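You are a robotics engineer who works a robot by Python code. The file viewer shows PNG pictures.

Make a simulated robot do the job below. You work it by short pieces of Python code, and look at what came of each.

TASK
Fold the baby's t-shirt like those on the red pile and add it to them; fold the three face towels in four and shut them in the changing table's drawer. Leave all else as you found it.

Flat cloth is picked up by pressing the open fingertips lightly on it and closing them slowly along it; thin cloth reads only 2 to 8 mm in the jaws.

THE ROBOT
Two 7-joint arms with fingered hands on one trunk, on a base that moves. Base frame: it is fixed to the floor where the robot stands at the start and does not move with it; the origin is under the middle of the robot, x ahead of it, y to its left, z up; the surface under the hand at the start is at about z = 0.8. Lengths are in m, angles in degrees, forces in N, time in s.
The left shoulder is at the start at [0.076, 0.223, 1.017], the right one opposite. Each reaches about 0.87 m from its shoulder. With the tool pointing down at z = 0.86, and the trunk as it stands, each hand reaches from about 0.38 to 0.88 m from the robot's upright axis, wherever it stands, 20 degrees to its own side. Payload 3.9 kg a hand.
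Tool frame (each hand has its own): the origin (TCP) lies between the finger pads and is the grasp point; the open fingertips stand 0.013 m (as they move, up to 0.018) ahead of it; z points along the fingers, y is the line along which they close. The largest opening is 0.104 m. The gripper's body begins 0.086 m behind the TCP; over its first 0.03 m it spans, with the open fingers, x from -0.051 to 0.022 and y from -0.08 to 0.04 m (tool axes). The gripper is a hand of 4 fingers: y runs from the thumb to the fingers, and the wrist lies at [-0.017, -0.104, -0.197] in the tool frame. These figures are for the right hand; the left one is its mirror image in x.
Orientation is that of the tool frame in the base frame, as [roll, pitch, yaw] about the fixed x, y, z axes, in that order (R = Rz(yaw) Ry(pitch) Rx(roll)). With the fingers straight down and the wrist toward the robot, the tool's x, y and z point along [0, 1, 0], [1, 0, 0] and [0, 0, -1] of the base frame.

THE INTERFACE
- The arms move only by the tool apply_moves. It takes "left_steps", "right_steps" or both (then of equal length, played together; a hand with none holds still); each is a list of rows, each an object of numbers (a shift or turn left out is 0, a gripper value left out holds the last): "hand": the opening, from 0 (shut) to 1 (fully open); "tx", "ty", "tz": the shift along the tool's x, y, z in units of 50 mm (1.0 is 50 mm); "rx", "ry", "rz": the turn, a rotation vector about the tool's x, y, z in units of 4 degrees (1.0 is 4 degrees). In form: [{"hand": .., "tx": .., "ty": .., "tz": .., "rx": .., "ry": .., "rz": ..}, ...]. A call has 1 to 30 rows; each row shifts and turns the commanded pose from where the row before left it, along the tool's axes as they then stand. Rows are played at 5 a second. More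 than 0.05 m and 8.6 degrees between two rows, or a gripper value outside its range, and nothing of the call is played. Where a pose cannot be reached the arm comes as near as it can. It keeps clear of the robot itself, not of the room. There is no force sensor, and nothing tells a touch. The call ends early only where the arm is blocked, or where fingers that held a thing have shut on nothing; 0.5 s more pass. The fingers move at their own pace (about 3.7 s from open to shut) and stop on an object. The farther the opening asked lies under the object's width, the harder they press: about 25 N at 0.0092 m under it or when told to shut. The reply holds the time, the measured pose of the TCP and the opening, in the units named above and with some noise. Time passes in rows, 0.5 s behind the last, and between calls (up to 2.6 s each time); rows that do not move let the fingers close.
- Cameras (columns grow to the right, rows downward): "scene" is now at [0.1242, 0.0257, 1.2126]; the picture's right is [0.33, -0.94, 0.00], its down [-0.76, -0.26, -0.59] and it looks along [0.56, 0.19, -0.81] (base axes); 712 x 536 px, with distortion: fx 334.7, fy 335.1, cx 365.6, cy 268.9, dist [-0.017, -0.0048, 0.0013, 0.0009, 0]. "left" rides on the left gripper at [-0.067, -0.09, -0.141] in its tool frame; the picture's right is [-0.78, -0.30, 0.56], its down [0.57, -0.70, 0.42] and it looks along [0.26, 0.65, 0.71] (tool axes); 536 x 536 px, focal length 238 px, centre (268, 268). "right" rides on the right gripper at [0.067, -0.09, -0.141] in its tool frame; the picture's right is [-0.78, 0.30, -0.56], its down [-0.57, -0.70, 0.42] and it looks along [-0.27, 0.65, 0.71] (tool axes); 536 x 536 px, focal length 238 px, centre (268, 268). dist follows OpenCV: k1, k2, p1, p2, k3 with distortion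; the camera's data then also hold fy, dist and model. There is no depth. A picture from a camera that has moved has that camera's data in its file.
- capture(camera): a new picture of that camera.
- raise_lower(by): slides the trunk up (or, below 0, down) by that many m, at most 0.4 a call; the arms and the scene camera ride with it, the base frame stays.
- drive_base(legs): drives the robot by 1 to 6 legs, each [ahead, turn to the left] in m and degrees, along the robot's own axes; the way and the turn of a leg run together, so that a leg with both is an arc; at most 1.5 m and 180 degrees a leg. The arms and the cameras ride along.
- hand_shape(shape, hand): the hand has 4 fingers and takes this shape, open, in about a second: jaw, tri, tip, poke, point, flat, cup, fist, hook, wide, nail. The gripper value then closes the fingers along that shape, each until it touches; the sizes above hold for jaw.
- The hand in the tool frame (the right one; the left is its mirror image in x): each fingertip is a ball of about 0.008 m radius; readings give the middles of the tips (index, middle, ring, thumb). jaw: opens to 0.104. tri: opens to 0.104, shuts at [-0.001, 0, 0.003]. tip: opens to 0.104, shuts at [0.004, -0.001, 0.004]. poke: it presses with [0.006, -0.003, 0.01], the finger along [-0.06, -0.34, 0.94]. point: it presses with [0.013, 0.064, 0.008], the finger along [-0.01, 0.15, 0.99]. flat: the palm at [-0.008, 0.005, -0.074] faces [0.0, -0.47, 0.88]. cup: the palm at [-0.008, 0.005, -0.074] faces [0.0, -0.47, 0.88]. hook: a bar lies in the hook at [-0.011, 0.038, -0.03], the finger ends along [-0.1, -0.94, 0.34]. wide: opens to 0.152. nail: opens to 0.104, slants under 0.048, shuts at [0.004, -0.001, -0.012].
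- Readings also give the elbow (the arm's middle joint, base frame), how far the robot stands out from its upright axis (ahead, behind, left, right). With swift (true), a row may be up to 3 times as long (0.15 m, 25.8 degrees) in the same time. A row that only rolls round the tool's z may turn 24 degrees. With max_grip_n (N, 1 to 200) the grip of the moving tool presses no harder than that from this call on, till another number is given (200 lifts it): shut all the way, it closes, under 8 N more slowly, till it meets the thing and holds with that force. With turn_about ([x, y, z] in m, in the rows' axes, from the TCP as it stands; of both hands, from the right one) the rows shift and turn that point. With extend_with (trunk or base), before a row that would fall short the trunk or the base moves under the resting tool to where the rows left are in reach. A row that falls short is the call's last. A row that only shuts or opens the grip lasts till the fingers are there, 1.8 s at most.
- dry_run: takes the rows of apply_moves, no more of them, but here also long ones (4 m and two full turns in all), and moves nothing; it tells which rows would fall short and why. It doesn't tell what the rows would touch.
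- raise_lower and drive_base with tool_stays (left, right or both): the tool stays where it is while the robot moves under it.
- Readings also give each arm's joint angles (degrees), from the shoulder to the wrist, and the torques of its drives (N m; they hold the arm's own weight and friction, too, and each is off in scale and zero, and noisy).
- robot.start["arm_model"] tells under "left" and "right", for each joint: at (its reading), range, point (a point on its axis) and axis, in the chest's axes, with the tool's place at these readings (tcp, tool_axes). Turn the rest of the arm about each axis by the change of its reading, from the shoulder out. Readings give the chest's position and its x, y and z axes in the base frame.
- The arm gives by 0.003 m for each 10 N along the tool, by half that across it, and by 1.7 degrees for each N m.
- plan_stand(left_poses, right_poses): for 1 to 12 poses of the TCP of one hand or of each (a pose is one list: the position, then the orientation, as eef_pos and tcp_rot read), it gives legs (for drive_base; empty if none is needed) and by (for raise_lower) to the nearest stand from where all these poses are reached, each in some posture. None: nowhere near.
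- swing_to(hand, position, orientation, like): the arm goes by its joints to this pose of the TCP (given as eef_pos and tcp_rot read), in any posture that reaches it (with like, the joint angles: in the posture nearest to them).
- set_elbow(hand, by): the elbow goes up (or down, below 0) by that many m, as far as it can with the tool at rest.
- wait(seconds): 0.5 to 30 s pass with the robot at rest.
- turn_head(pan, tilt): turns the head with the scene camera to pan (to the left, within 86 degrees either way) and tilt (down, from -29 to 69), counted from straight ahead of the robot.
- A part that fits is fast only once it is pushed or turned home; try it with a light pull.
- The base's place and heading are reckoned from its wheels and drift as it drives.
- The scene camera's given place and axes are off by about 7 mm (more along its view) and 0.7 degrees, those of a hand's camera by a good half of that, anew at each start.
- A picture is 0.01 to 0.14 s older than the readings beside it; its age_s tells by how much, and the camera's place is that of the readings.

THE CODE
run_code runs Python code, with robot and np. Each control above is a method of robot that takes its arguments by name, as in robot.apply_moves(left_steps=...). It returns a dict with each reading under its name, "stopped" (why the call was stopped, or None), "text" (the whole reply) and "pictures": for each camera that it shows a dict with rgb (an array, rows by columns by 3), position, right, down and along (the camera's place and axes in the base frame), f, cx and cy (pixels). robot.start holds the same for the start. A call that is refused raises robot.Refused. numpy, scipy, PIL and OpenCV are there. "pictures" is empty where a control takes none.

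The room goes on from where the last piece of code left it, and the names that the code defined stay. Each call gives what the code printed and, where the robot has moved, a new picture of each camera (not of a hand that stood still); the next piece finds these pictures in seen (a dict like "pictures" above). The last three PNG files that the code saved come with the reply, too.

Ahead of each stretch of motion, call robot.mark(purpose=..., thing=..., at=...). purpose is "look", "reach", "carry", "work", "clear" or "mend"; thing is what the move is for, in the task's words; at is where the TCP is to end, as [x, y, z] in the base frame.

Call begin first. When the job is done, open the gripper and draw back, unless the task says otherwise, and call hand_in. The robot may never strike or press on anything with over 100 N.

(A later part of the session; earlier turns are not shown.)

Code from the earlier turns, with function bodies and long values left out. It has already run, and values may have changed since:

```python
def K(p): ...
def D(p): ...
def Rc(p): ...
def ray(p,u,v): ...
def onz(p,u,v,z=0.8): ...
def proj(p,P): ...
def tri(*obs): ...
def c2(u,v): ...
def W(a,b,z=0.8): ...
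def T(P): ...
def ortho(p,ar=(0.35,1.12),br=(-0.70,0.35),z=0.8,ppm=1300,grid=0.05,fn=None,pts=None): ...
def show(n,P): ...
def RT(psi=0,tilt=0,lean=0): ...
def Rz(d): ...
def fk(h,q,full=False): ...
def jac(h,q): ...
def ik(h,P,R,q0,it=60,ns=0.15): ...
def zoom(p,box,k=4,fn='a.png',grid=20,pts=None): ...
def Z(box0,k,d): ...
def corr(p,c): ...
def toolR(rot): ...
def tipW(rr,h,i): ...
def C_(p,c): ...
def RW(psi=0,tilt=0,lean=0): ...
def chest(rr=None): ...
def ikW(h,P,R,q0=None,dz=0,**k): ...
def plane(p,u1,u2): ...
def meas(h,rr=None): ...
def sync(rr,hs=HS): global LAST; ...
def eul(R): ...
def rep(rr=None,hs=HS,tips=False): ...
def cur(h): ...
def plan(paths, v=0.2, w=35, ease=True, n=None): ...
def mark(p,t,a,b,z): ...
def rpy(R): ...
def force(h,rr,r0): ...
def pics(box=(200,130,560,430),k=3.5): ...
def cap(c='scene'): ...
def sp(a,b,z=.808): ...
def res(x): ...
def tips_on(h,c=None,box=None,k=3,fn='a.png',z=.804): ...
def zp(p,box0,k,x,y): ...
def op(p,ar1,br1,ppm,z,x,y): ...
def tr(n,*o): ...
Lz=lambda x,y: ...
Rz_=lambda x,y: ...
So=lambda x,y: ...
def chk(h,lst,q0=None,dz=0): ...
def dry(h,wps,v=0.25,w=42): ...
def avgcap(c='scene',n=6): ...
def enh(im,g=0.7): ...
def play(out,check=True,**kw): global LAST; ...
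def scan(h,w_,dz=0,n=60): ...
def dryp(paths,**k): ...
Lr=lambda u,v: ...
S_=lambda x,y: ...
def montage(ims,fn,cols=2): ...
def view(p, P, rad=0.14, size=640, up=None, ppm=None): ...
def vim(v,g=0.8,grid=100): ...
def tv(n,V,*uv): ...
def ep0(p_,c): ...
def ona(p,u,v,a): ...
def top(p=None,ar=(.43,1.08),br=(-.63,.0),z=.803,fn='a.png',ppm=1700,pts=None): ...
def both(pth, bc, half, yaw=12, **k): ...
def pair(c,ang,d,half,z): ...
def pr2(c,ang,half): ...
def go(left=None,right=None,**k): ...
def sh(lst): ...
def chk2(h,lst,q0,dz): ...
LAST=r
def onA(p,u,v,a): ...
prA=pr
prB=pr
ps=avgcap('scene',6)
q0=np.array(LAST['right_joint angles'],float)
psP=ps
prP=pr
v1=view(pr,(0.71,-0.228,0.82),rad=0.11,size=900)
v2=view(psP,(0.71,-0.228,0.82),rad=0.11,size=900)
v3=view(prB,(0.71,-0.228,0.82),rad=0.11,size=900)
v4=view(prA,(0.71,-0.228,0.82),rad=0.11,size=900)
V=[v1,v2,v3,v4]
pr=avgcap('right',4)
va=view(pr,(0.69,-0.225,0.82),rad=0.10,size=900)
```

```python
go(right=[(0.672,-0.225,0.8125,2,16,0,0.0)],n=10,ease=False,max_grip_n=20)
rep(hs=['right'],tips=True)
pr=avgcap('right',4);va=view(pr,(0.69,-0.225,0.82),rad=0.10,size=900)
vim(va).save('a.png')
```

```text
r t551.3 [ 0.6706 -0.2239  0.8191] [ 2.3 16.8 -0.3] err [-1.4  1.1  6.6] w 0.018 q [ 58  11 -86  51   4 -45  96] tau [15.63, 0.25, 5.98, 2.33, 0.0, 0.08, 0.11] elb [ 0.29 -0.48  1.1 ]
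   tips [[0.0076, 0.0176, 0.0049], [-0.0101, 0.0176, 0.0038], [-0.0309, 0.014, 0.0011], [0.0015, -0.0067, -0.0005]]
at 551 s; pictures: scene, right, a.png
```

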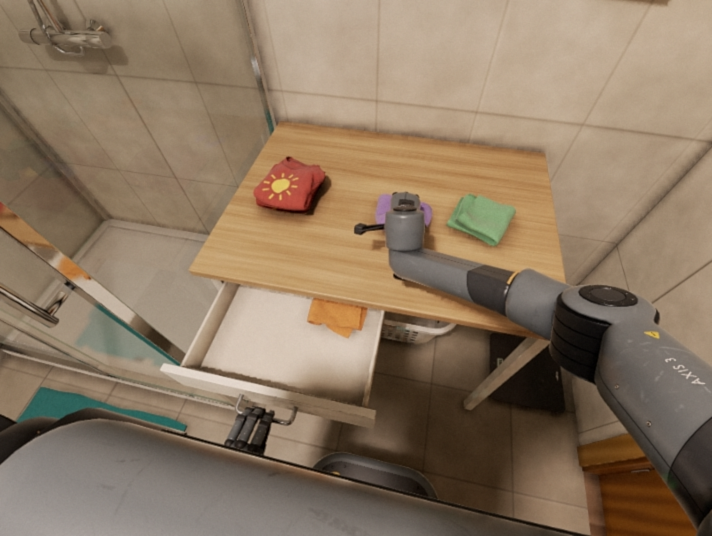

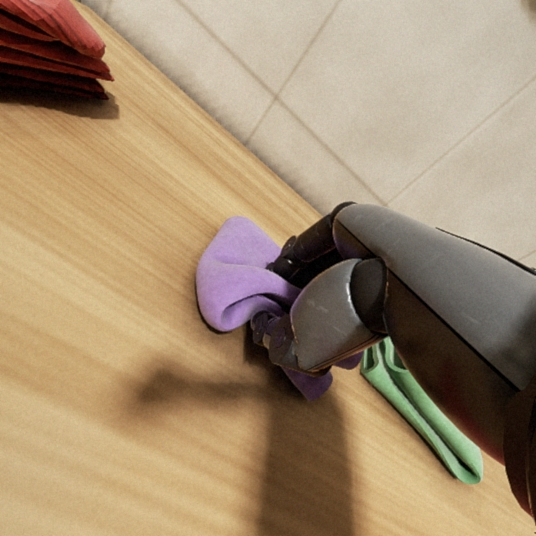

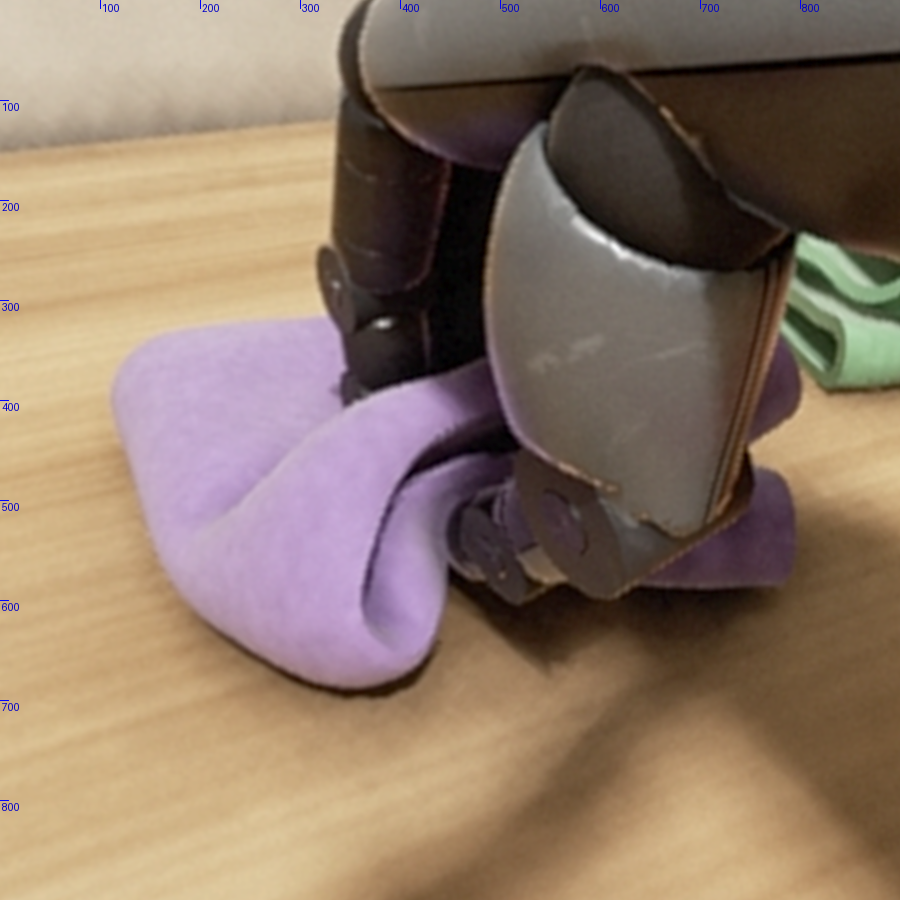

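```python
mark('carry','purple face towel',0.335,0.03,0.708)
go(right=[(0.680,-0.224,0.85,2,22,0,0.0),(0.690,-0.22,0.90,4,22,0,0.0),(0.675,-0.205,0.945,12,20,0,0.0)],v=0.11)
rep(hs=['right'],tips=True)
pr=avgcap('right',4);ps=avgcap('scene',4)
va=view(pr,(0.675,-0.205,0.91),rad=0.11,size=800);vb=view(ps,(0.675,-0.205,0.91),rad=0.13,size=800)
montage([vim(va),vim(vb)],'a.png')
```

```text
r t553.3 [ 0.6713 -0.204   0.9483] [11.8 20.2 -0. ] err [-3.7  1.   3.3] w 0.0138 q [ 65  25 -82  76  11 -50  86] tau [25.0, 2.2, 13.15, 2.06, -1.44, 0.12, 0.1] elb [ 0.32 -0.54  1.16]
   tips [[0.0076, 0.0176, 0.0049], [-0.0107, 0.0166, 0.0046], [-0.0305, 0.0098, 0.0018], [0.0017, -0.006, -0.0003]]
at 554 s; pictures: scene, right, a.png
```

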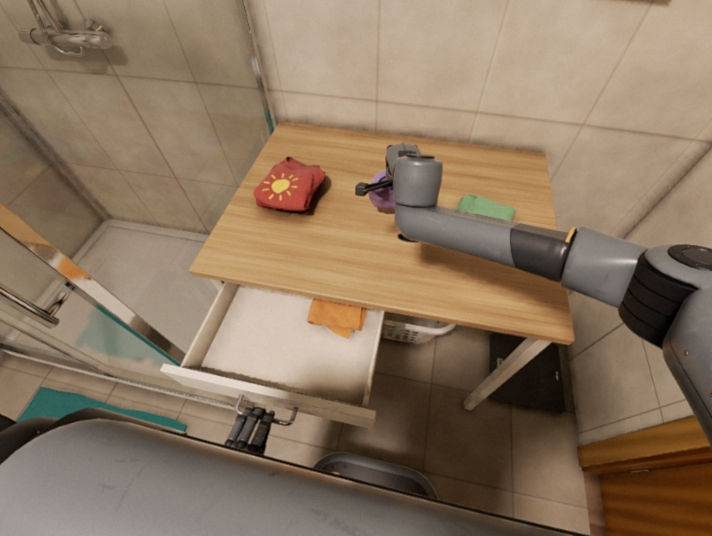

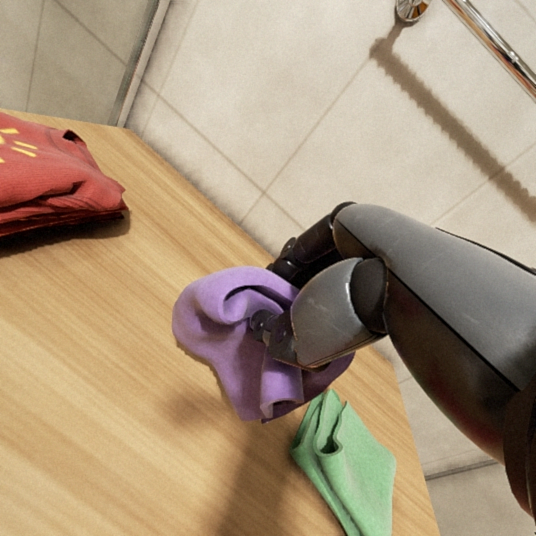

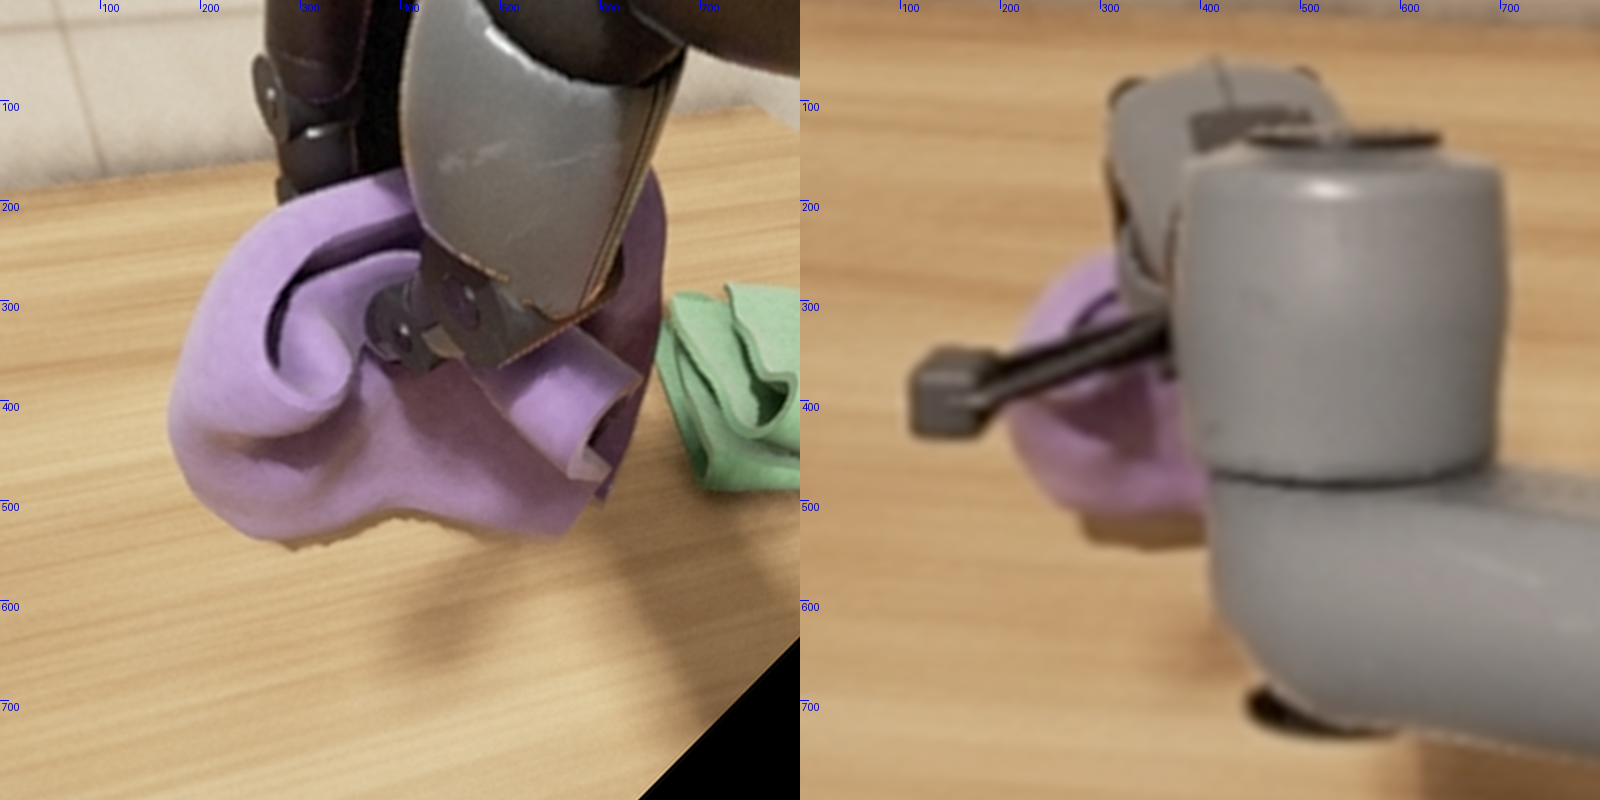

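```python
path=[(0.52,-0.11,0.955,48,21,-2,0.0),(0.365,0.04,0.93,80,23,-5,0.0),(0.335,0.105,0.865,87,24,-7,0.0),(0.335,0.115,0.805,87,24,-7,0.0)]
dryp({'right':path},v=0.18)
go(right=path,v=0.18,w=35)
rep(hs=['right'],tips=True)
pr=avgcap('right',4);ps=avgcap('scene',6)
va=view(pr,(0.335,0.115,0.76),rad=0.12,size=800);vb=view(ps,(0.335,0.115,0.76),rad=0.12,size=800)
montage([vim(va),vim(vb)],'a.png')
```

```text
17 right hand would fall short: row 17 (row 17: the arm would meet the robot's body; short by 0.006 m and 0.0 degrees; the last pose is in reach with the trunk moved by -0.05 m; with extend_with the robot looks for a place from which
right hand would fall short: row 17 (row 17: the arm would meet the robot's body; short by 0.006 m and 0.0 degrees; the last pose is in reach with the trunk moved by -0.05 m; with extend_with the robot looks for a place from which the rows are in reach)
right fingertips at the last pose, as now bent (base frame): [[0.27, 0.226, 0.809], [0.288, 0.23, 0.811], [0.308, 0.227, 0.814], [0.281, 0.206, 0.805]]
Traceback (most recent call last):
  File "code199", line 3, in <module>
    go(right=path,v=0.18,w=35)
    ~~^^^^^^^^^^^^^^^^^^^^^^^^
  File "code138", line 12, in go
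    return _go(left=left,right=right,**k)
  File "code11", line 63, in go
    return play(plan({h:p for h,p in(('left',left),('right',right)) if p},v,w,ease,n),**kw)
  File "code40", line 10, in play
    if 'every row is in reach' not in d['text']: print(d['text'][:700]);raise RuntimeError('dry run fails at chunk %d'%i)
                                                                        ^^^^^^^^^^^^^^^^^^^^^^^^^^^^^^^^^^^^^^^^^^^^^^^^^
RuntimeError: dry run fails at chunk 0
at 554 s; pictures: scene
```

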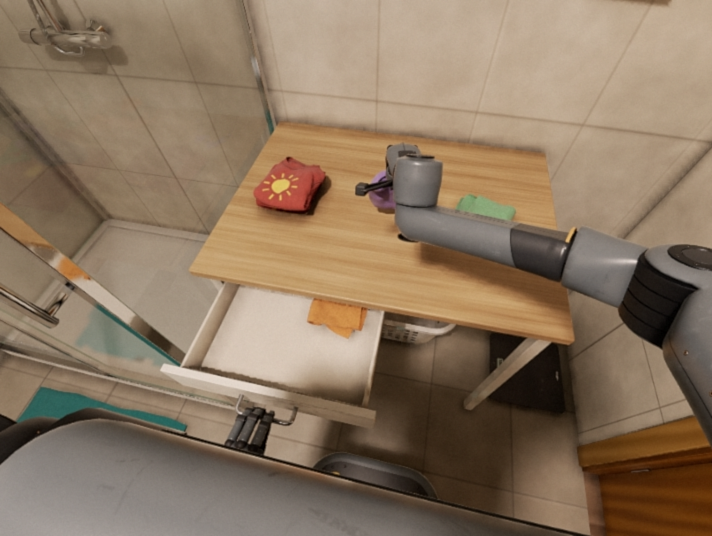

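```python
for b0,ti,le,a0 in((0.105,28,-7,0.338),(0.095,26,-7,0.338),(0.085,24,-7,0.338),(0.105,30,-3,0.345),(0.115,32,-7,0.345)):
    path=[(0.52,-0.11,0.955,48,21,-2,0.0),(0.37,0.035,0.93,80,ti-2,le,0.0),(a0,b0-0.008,0.865,88,ti,le,0.0),(a0,b0,0.795,88,ti,le,0.0),(a0,b0-0.045,0.742,88,ti,le,0),(a0,b0-0.095,0.709,88,ti-4,le,0),(a0,0.035,0.707,88,ti-4,le,0)]
    print(b0,ti,le,a0);dryp({'right':path},v=0.2)
```

```text
0.105 28 -7 0.338
20 right hand would fall short: row 16 (row 16: the arm would meet the robot's body; short by 0.025 m and 0.0 degrees; another posture of the arm reaches the last pose; with extend_with the robot looks for a place from which the rows
0.095 26 -7 0.338
20 every row is in reach
0.085 24 -7 0.338
20 every row is in reach
0.105 30 -3 0.345
20 every row is in reach
0.115 32 -7 0.345
20 right hand would fall short: row 15, 16 (row 15: the arm would meet the robot's body; short by 0.009 m and 0.0 degrees; another posture of the arm reaches the last pose; with extend_with the robot looks for a place from which the
at 554 s; pictures: scene
```

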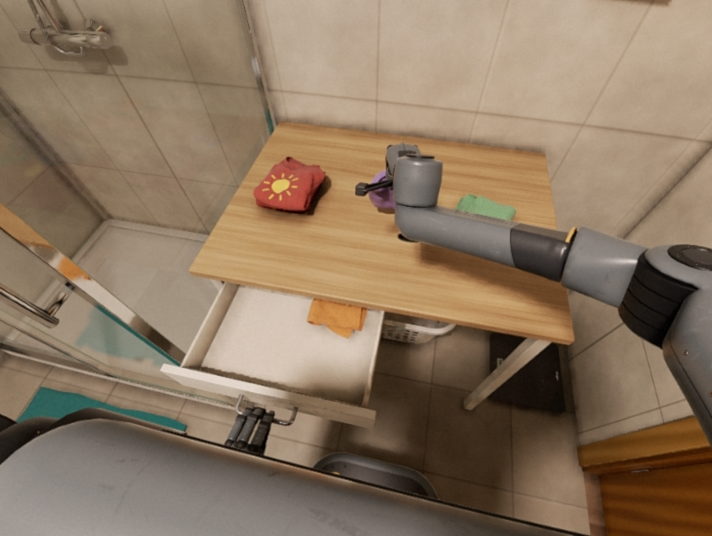

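```python
path=[(0.52,-0.11,0.955,48,21,-2,0.0),(0.37,0.03,0.93,80,24,-5,0.0),(0.338,0.083,0.865,88,26,-5,0.0),(0.338,0.09,0.805,88,26,-5,0.0)]
go(right=path,v=0.18,w=35)
rep(hs=['right'],tips=True)
pr=avgcap('right',4);ps=avgcap('scene',6)
va=view(pr,(0.338,0.09,0.76),rad=0.12,size=800);vb=view(ps,(0.338,0.09,0.76),rad=0.12,size=800)
montage([vim(va),vim(vb)],'a.png')
```

```text
r t557.9 [0.3355 0.0909 0.8066] [87.9 25.8 -4.9] err [-2.5  0.9  1.6] w 0.0111 q [ 50  -7 -95  56  -2  -1  51] tau [15.15, -5.0, 9.67, 5.02, -0.67, 0.45, 0.15] elb [ 0.24 -0.4   1.06]
   tips [[0.0075, 0.0162, 0.004], [-0.0111, 0.0131, 0.0041], [-0.03, 0.0082, 0.0016], [0.0047, -0.0065, 0.0006]]
at 559 s; pictures: scene, right, a.png
```

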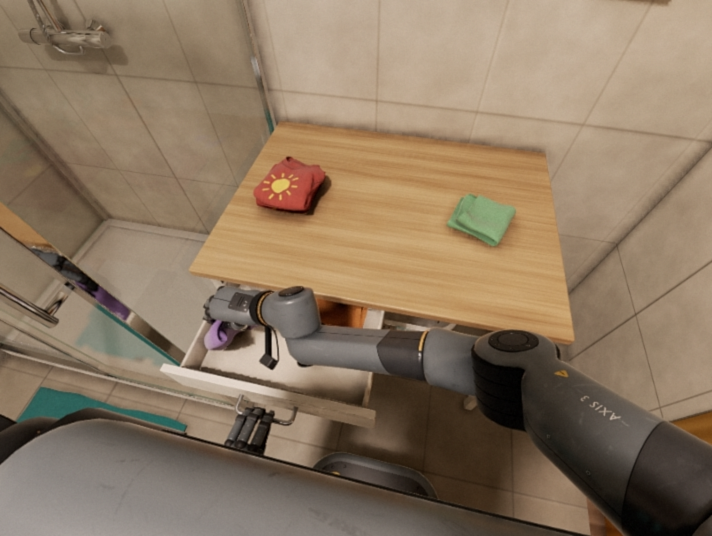

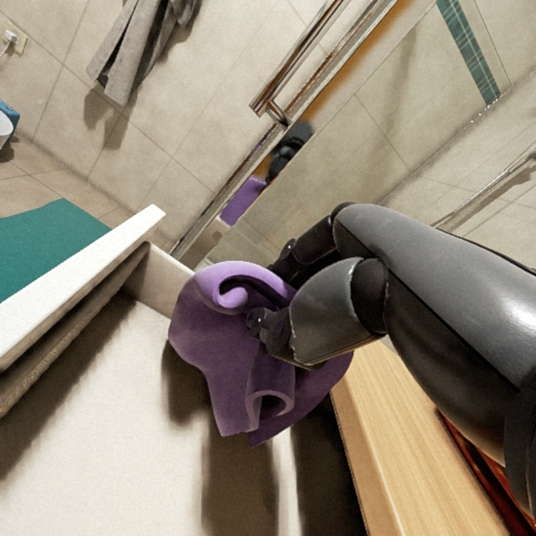

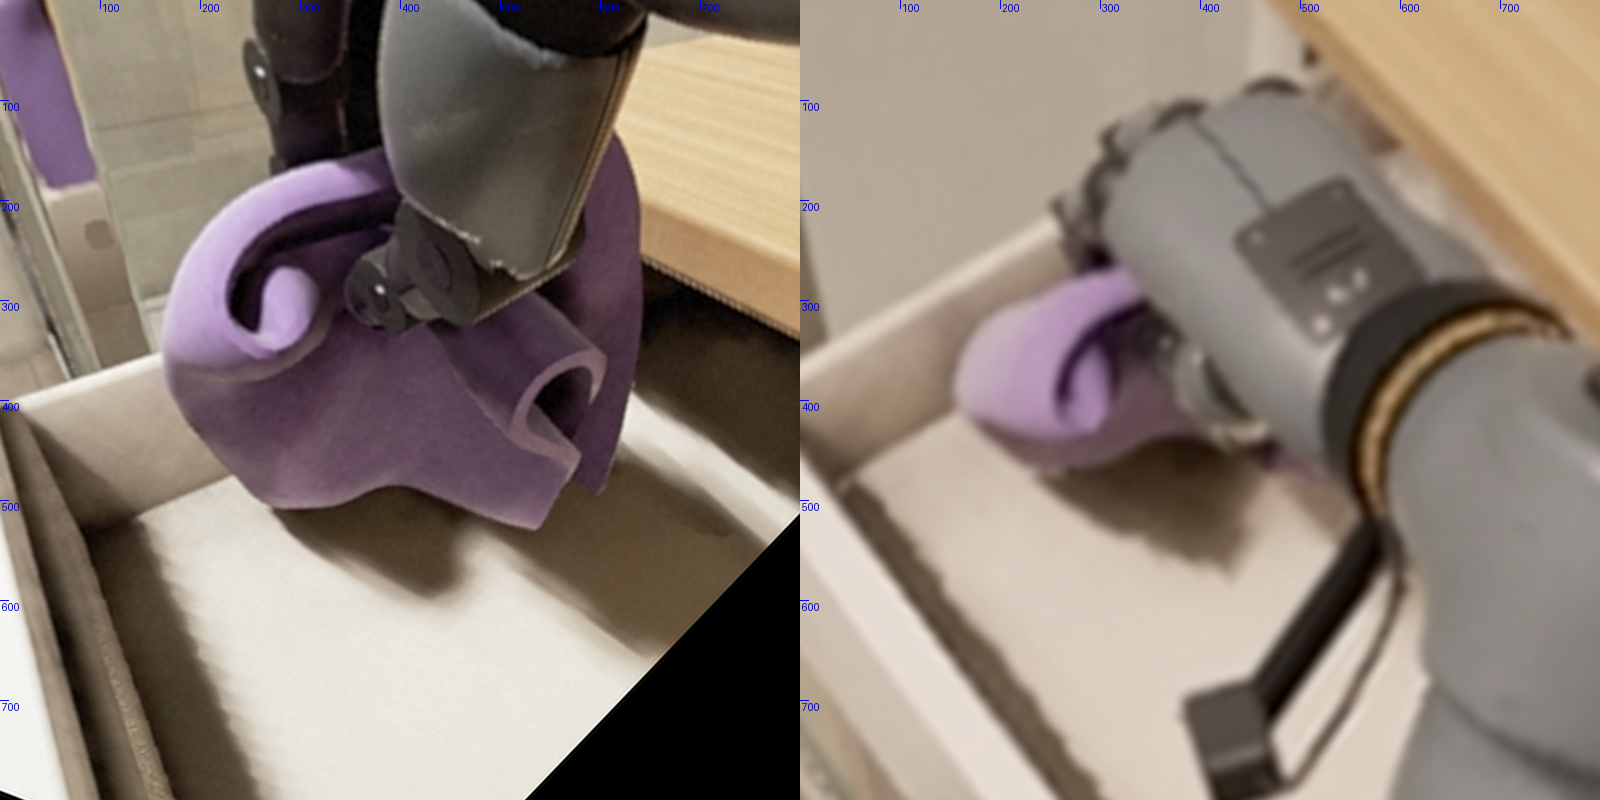

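```python
path=[(0.338,0.082,0.787,88,27,-5,0.0),(0.338,0.05,0.758,88,28,-4,0.0),(0.338,0.018,0.731,88,26,-3,0.0),(0.338,-0.012,0.710,88,24,-2,0.0)]
go(right=path,v=0.08)
rep(hs=['right'],tips=True)
pr=avgcap('right',4);ps=avgcap('scene',6)
va=view(pr,(0.338,0.04,0.70),rad=0.11,size=800);vb=view(ps,(0.338,0.04,0.70),rad=0.12,size=800)
montage([vim(va),vim(vb)],'a.png')
top(ps,ar=(.22,.5),br=(-.1,.2),z=.695,fn='b.png',ppm=3000)
```

```text
r t561.0 [ 0.3357 -0.011   0.7119] [88.2 24.2 -2. ] err [-2.3  1.   1.9] w 0.0096 q [ 40   3 -97  56   5   9  37] tau [14.26, -4.45, 7.41, 4.43, -0.52, 0.73, 0.16] elb [ 0.22 -0.46  1.03]
   tips [[0.0077, 0.0166, 0.0045], [-0.0111, 0.0131, 0.0041], [-0.0298, 0.0077, 0.0012], [0.0054, -0.0057, 0.0012]]
at 561 s; pictures: scene, right, a.png, b.png
```

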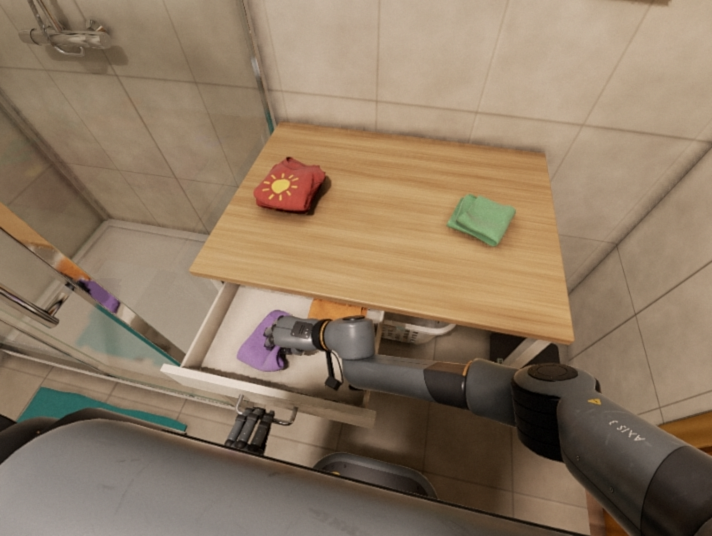

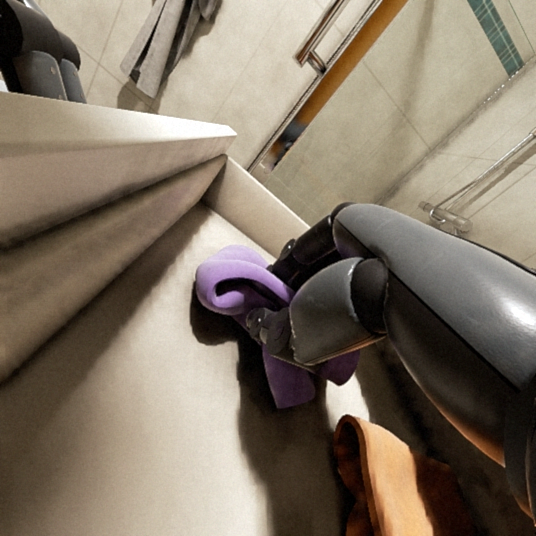

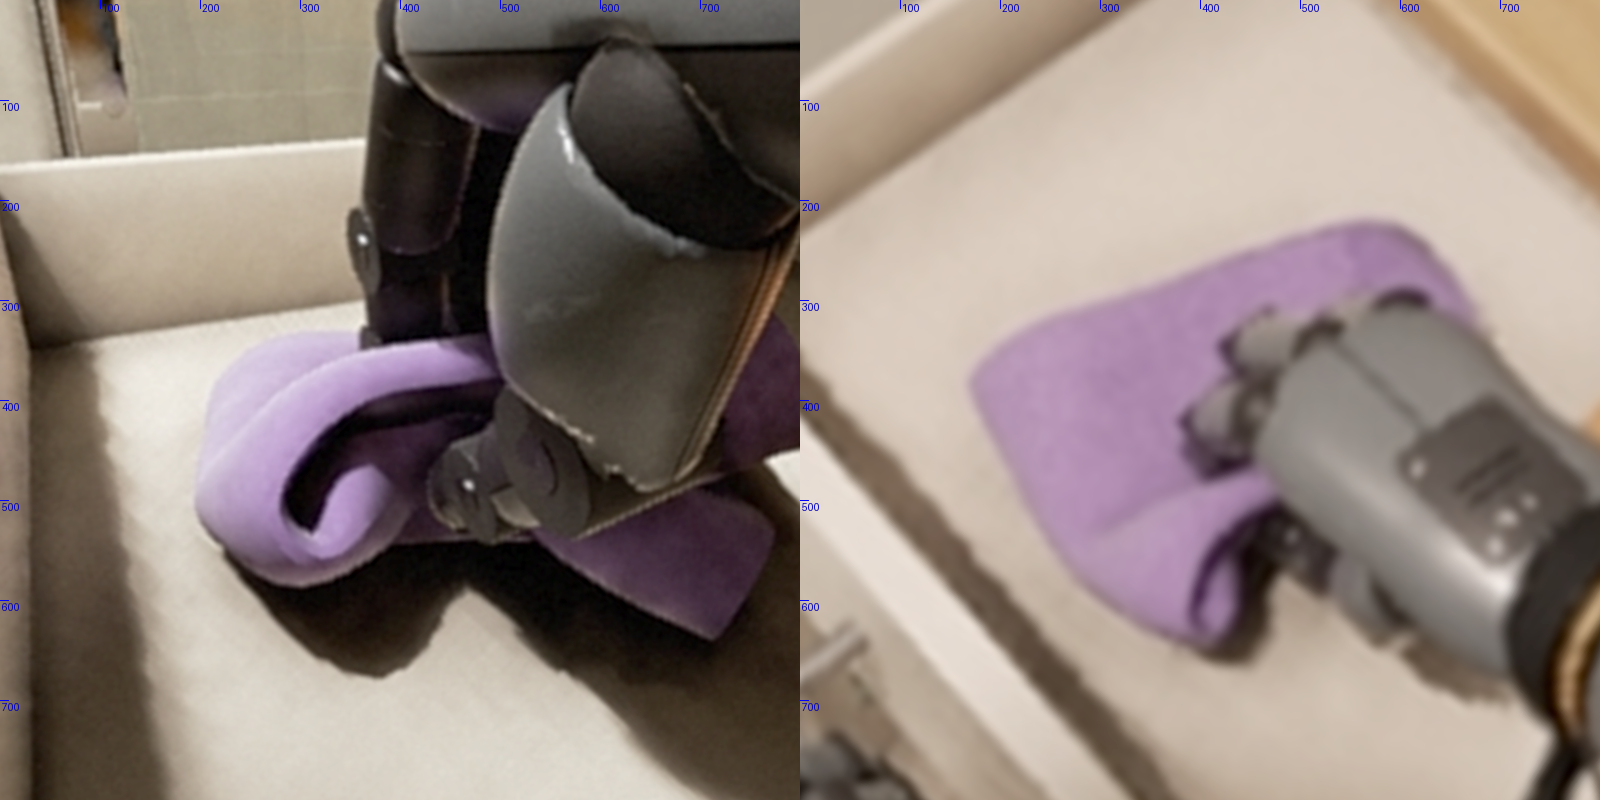

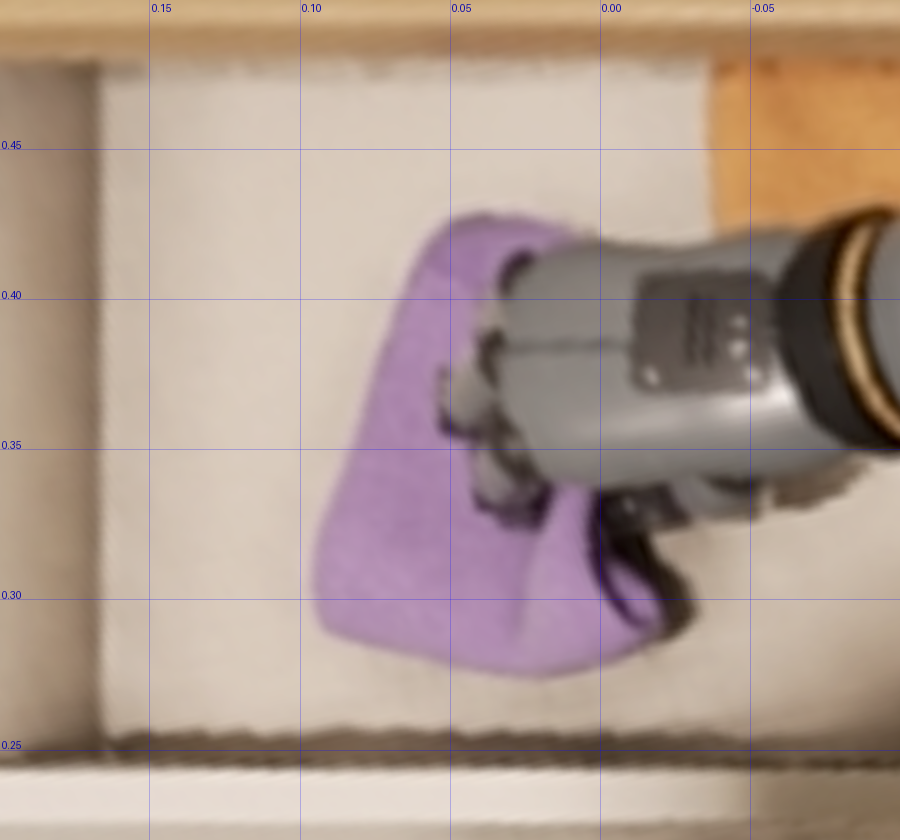

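```python
path=[(0.338,-0.008,0.7025,89,21,-3,0.0),(0.338,0.042,0.7015,98,19,-8,0.0)]
d=dryp({'right':path},v=0.05,w=15)
if 'every row is in reach' in d['text']:
    mark('carry','purple face towel',0.338,0.042,0.7015)
    go(right=path,v=0.05,w=15)
    rep(hs=['right'],tips=True)
    pr=avgcap('right',4);ps=avgcap('scene',6)
    va=view(pr,(0.338,0.08,0.70),rad=0.11,size=800);vb=view(ps,(0.338,0.08,0.70),rad=0.12,size=800)
    montage([vim(va),vim(vb)],'a.png')
    top(ps,ar=(.22,.5),br=(-.1,.2),z=.695,fn='b.png',ppm=3000)
```

```text
8 every row is in reach
r t564.5 [0.3366 0.0437 0.7057] [98.2 19.1 -8.4] err [-1.4  1.7  4.2] w 0.009 q [  52  -13 -113   40   24   12   32] tau [12.56, -5.22, 6.65, 1.62, -0.61, 0.52, 0.14] elb [ 0.23 -0.38  1.06]
   tips [[0.0077, 0.0166, 0.0045], [-0.0111, 0.0131, 0.0041], [-0.0298, 0.0077, 0.0012], [0.005, -0.007, 0.0002]]
at 564 s; pictures: scene, right, a.png, b.png
```

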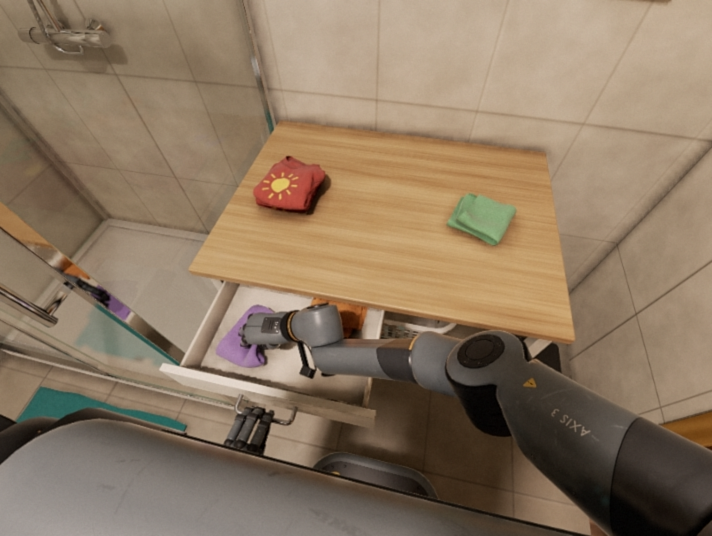

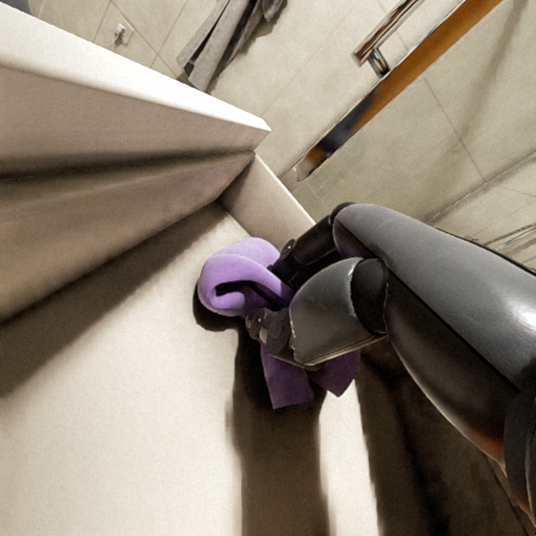

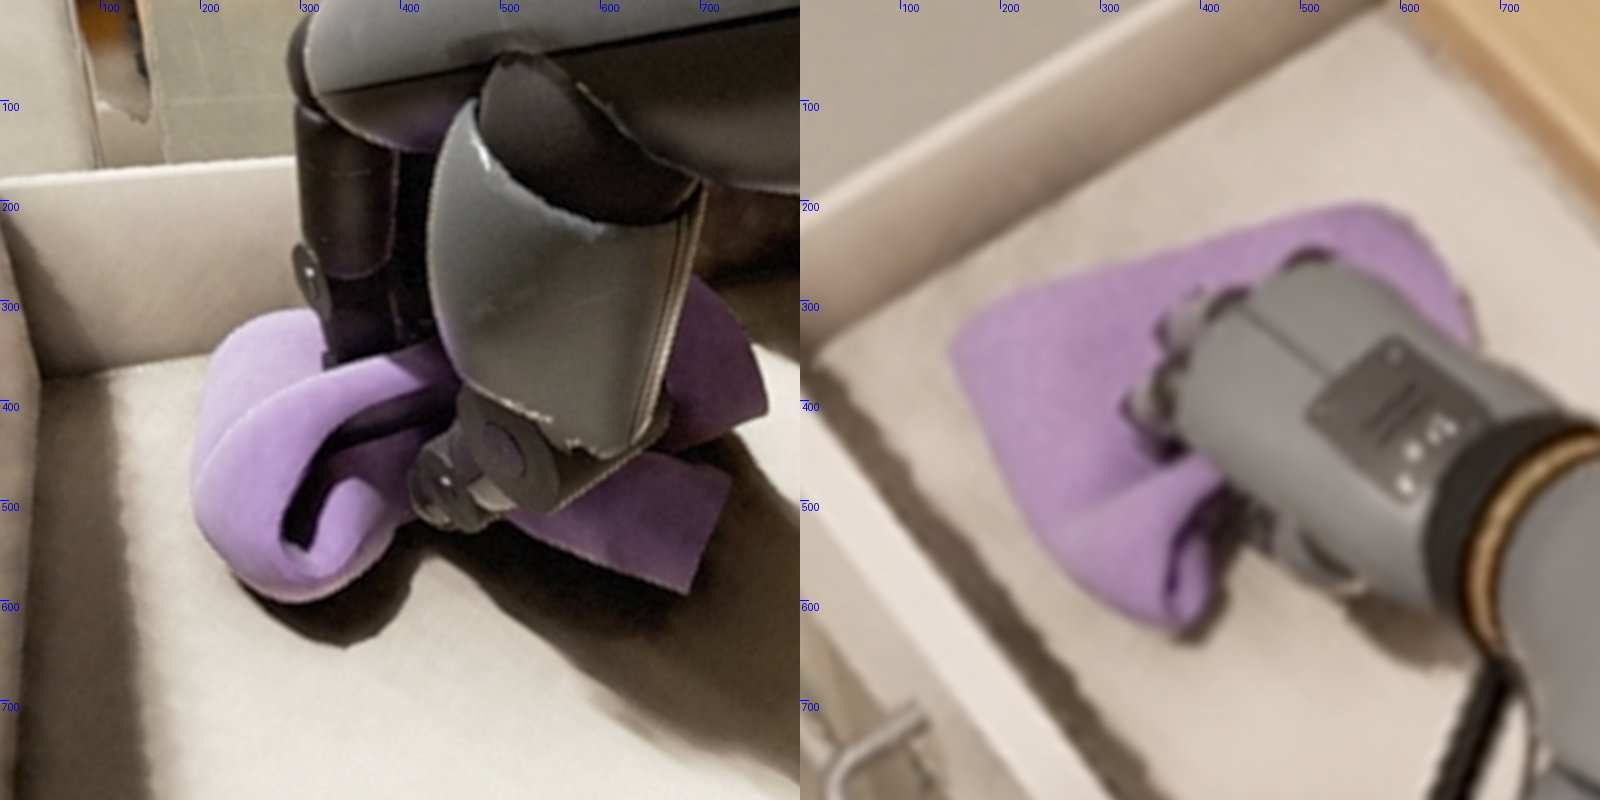

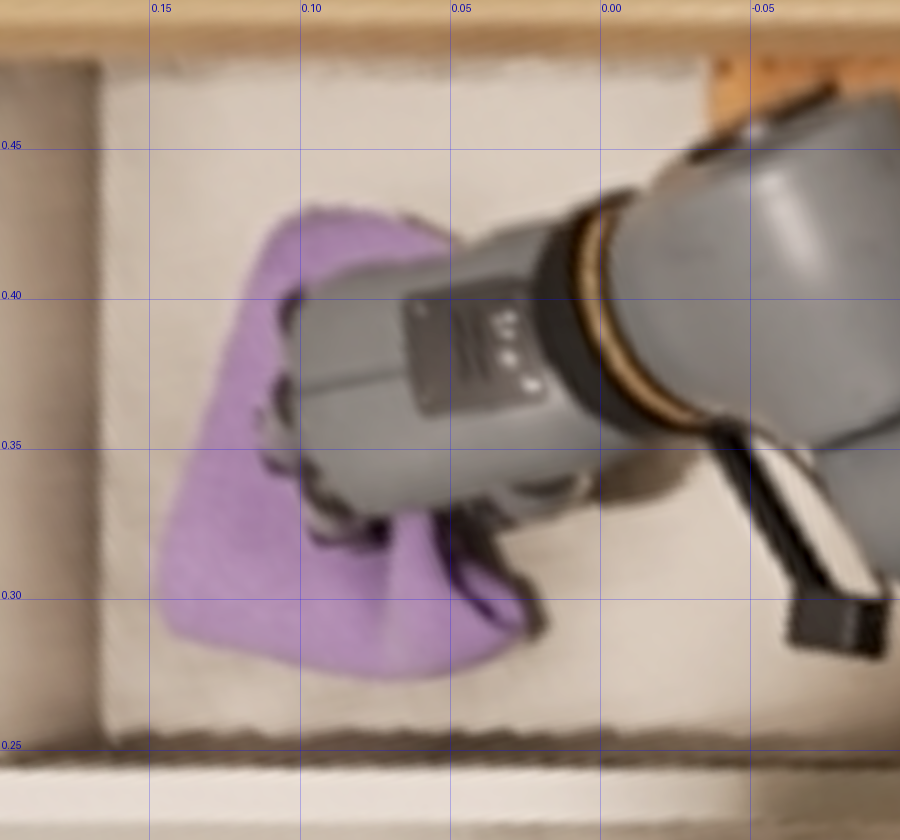

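```python
mark('clear','purple face towel',0.345,-0.06,0.83)
p1=[(0.340,0.018,0.7045,95,10,-6,0.55)]
dryp({'right':p1},n=7,ease=False)
go(right=p1,n=8,ease=False)
rep(hs=['right'],tips=True)
pr=avgcap('right',4)
va=view(pr,(0.338,0.07,0.70),rad=0.11,size=800)
go(right=[(0.340,0.012,0.735,93,10,-5,0.58),(0.345,-0.06,0.83,75,10,0,0.58)],v=0.14)
rep(hs=['right'])
pr=avgcap('right',6);ps=avgcap('scene',6)
vb=view(pr,(0.345,0.07,0.70),rad=0.11,size=800)
montage([vim(va),vim(vb)],'a.png')
montage([enh(ortho(pr,ar=(.22,.5),br=(-.08,.2),z=.695,ppm=2800),.8),enh(ortho(ps,ar=(.22,.5),br=(-.08,.2),z=.695,ppm=2800),.8)],'b.png')
```

```text
7 every row is in reach
r t566.9 [0.3384 0.02   0.708 ] [95.   9.9 -6.5] err [-1.6  2.   3.5] w 0.0546 q [  60   -9 -118   52   26    1   41] tau [15.73, -3.43, 9.0, 0.75, -0.51, 0.52, 0.17] elb [ 0.26 -0.39  1.09]
   tips [[0.0102, 0.0366, 0.0043], [-0.0114, 0.036, 0.0043], [-0.0332, 0.0361, 0.0013], [-0.0001, -0.0377, 0.0036]]
r t568.8 [ 0.3423 -0.0579  0.8339] [75.  10.2 -0.2] err [-2.7  2.1  3.9] w 0.0597 q [ 60  21 -98  99  18 -29  51] tau [15.96, -0.6, 12.72, 4.26, -1.33, 0.38, 0.19] elb [ 0.3  -0.53  1.11]
at 569 s; pictures: scene, right, a.png, b.png
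```

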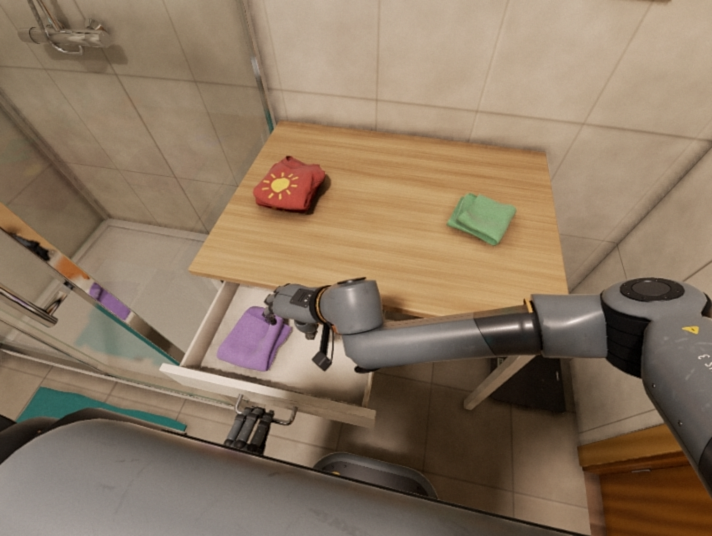

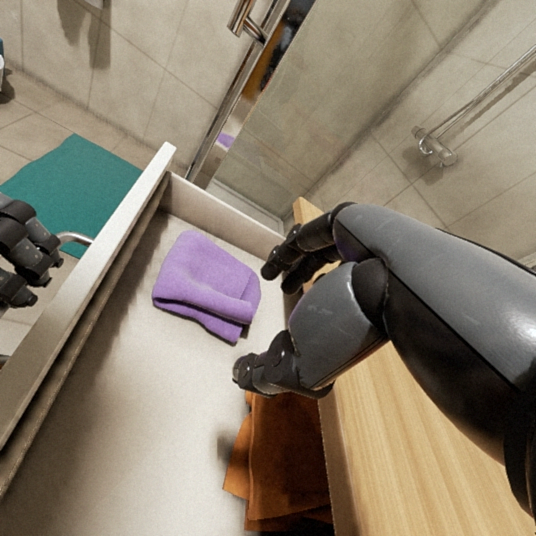

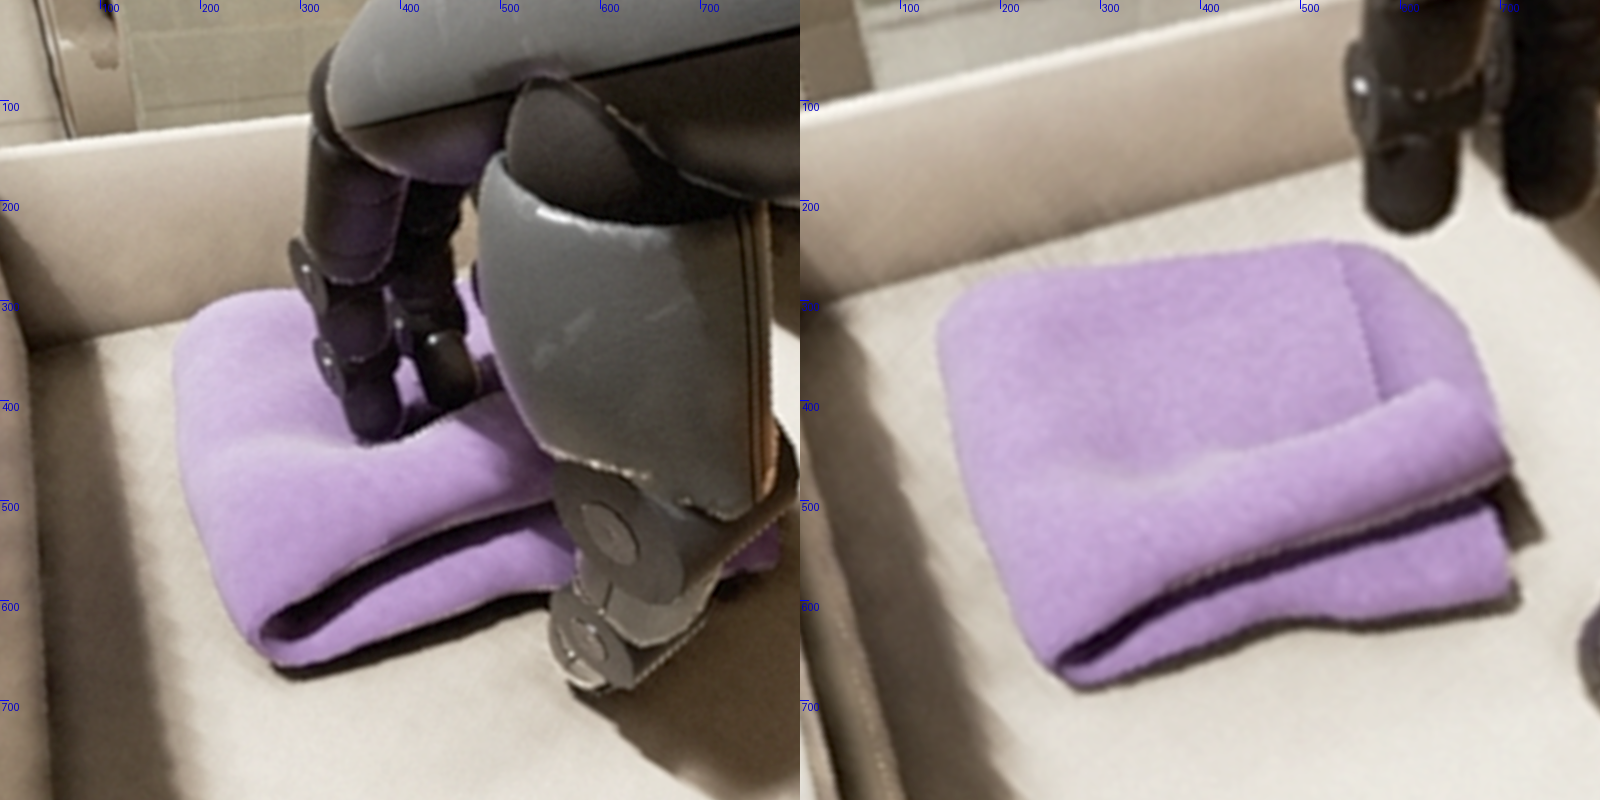

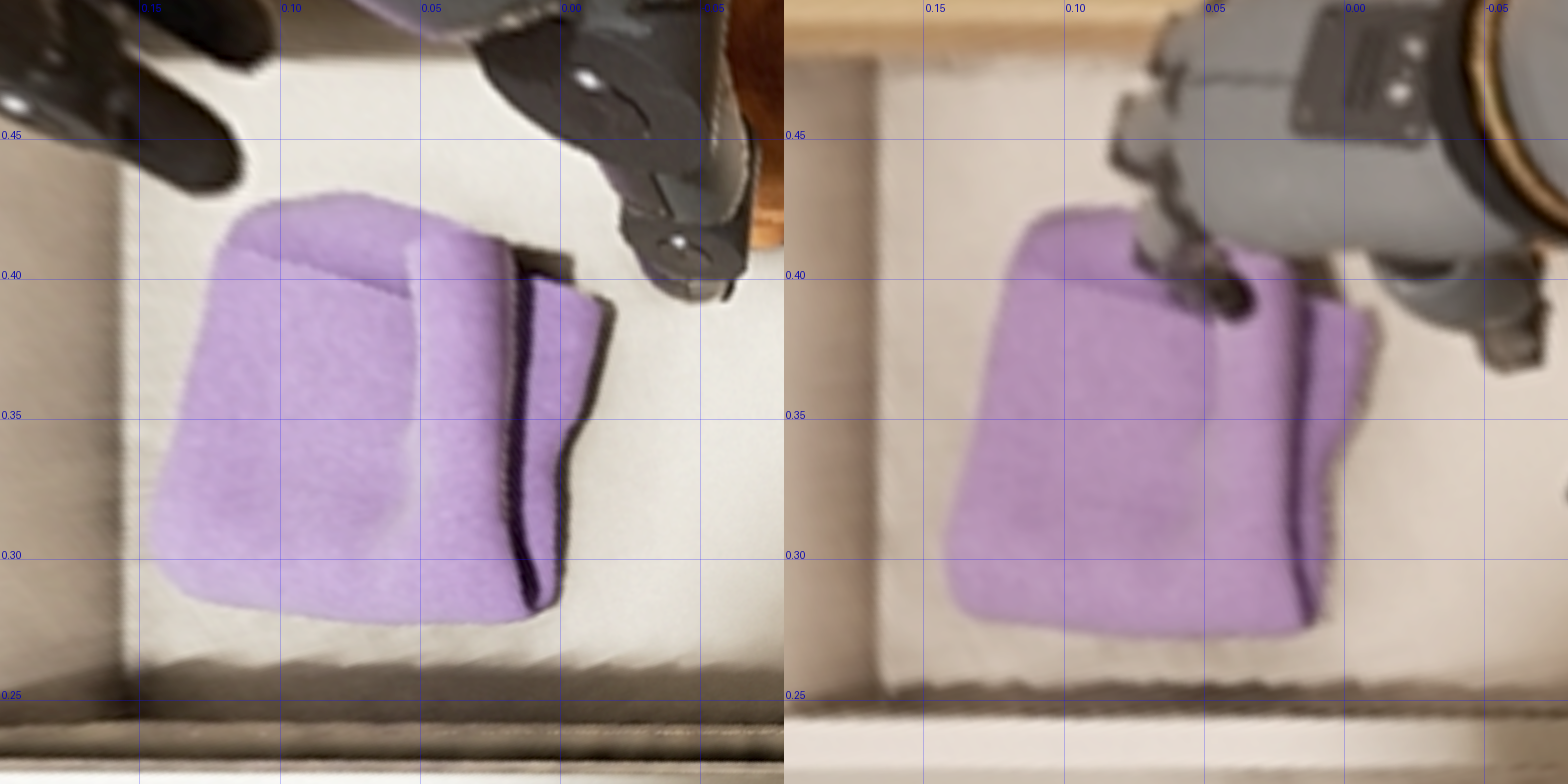

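```python
pr=avgcap('right',10);ps=avgcap('scene',10)
v1=view(pr,(0.36,0.06,0.70),rad=0.09,size=900);v2=view(ps,(0.36,0.06,0.70),rad=0.09,size=900)
def con(v):
    x=v['rgb'].astype(float);g=x[...,1];m=(x[...,2]>x[...,1]+12);lo,hi=np.percentile(g[m],[2,99.5]);y=np.clip((g-lo)/(hi-lo),0,1)*255
    q=dict(v);q['rgb']=np.repeat(y[...,None],3,2).astype(np.uint8);return q
montage([vim(v1),vim(v2),vim(con(v1),1),vim(con(v2),1)],'a.png')
v3=view(prP,(0.72,-0.40,0.82),rad=0.11,size=900);v4=view(ps,(0.72,-0.42,0.82),rad=0.11,size=900)
montage([vim(v3),vim(v4)],'b.png')
prC=pr
```

```text
at 569 s; pictures: a.png, b.png
```

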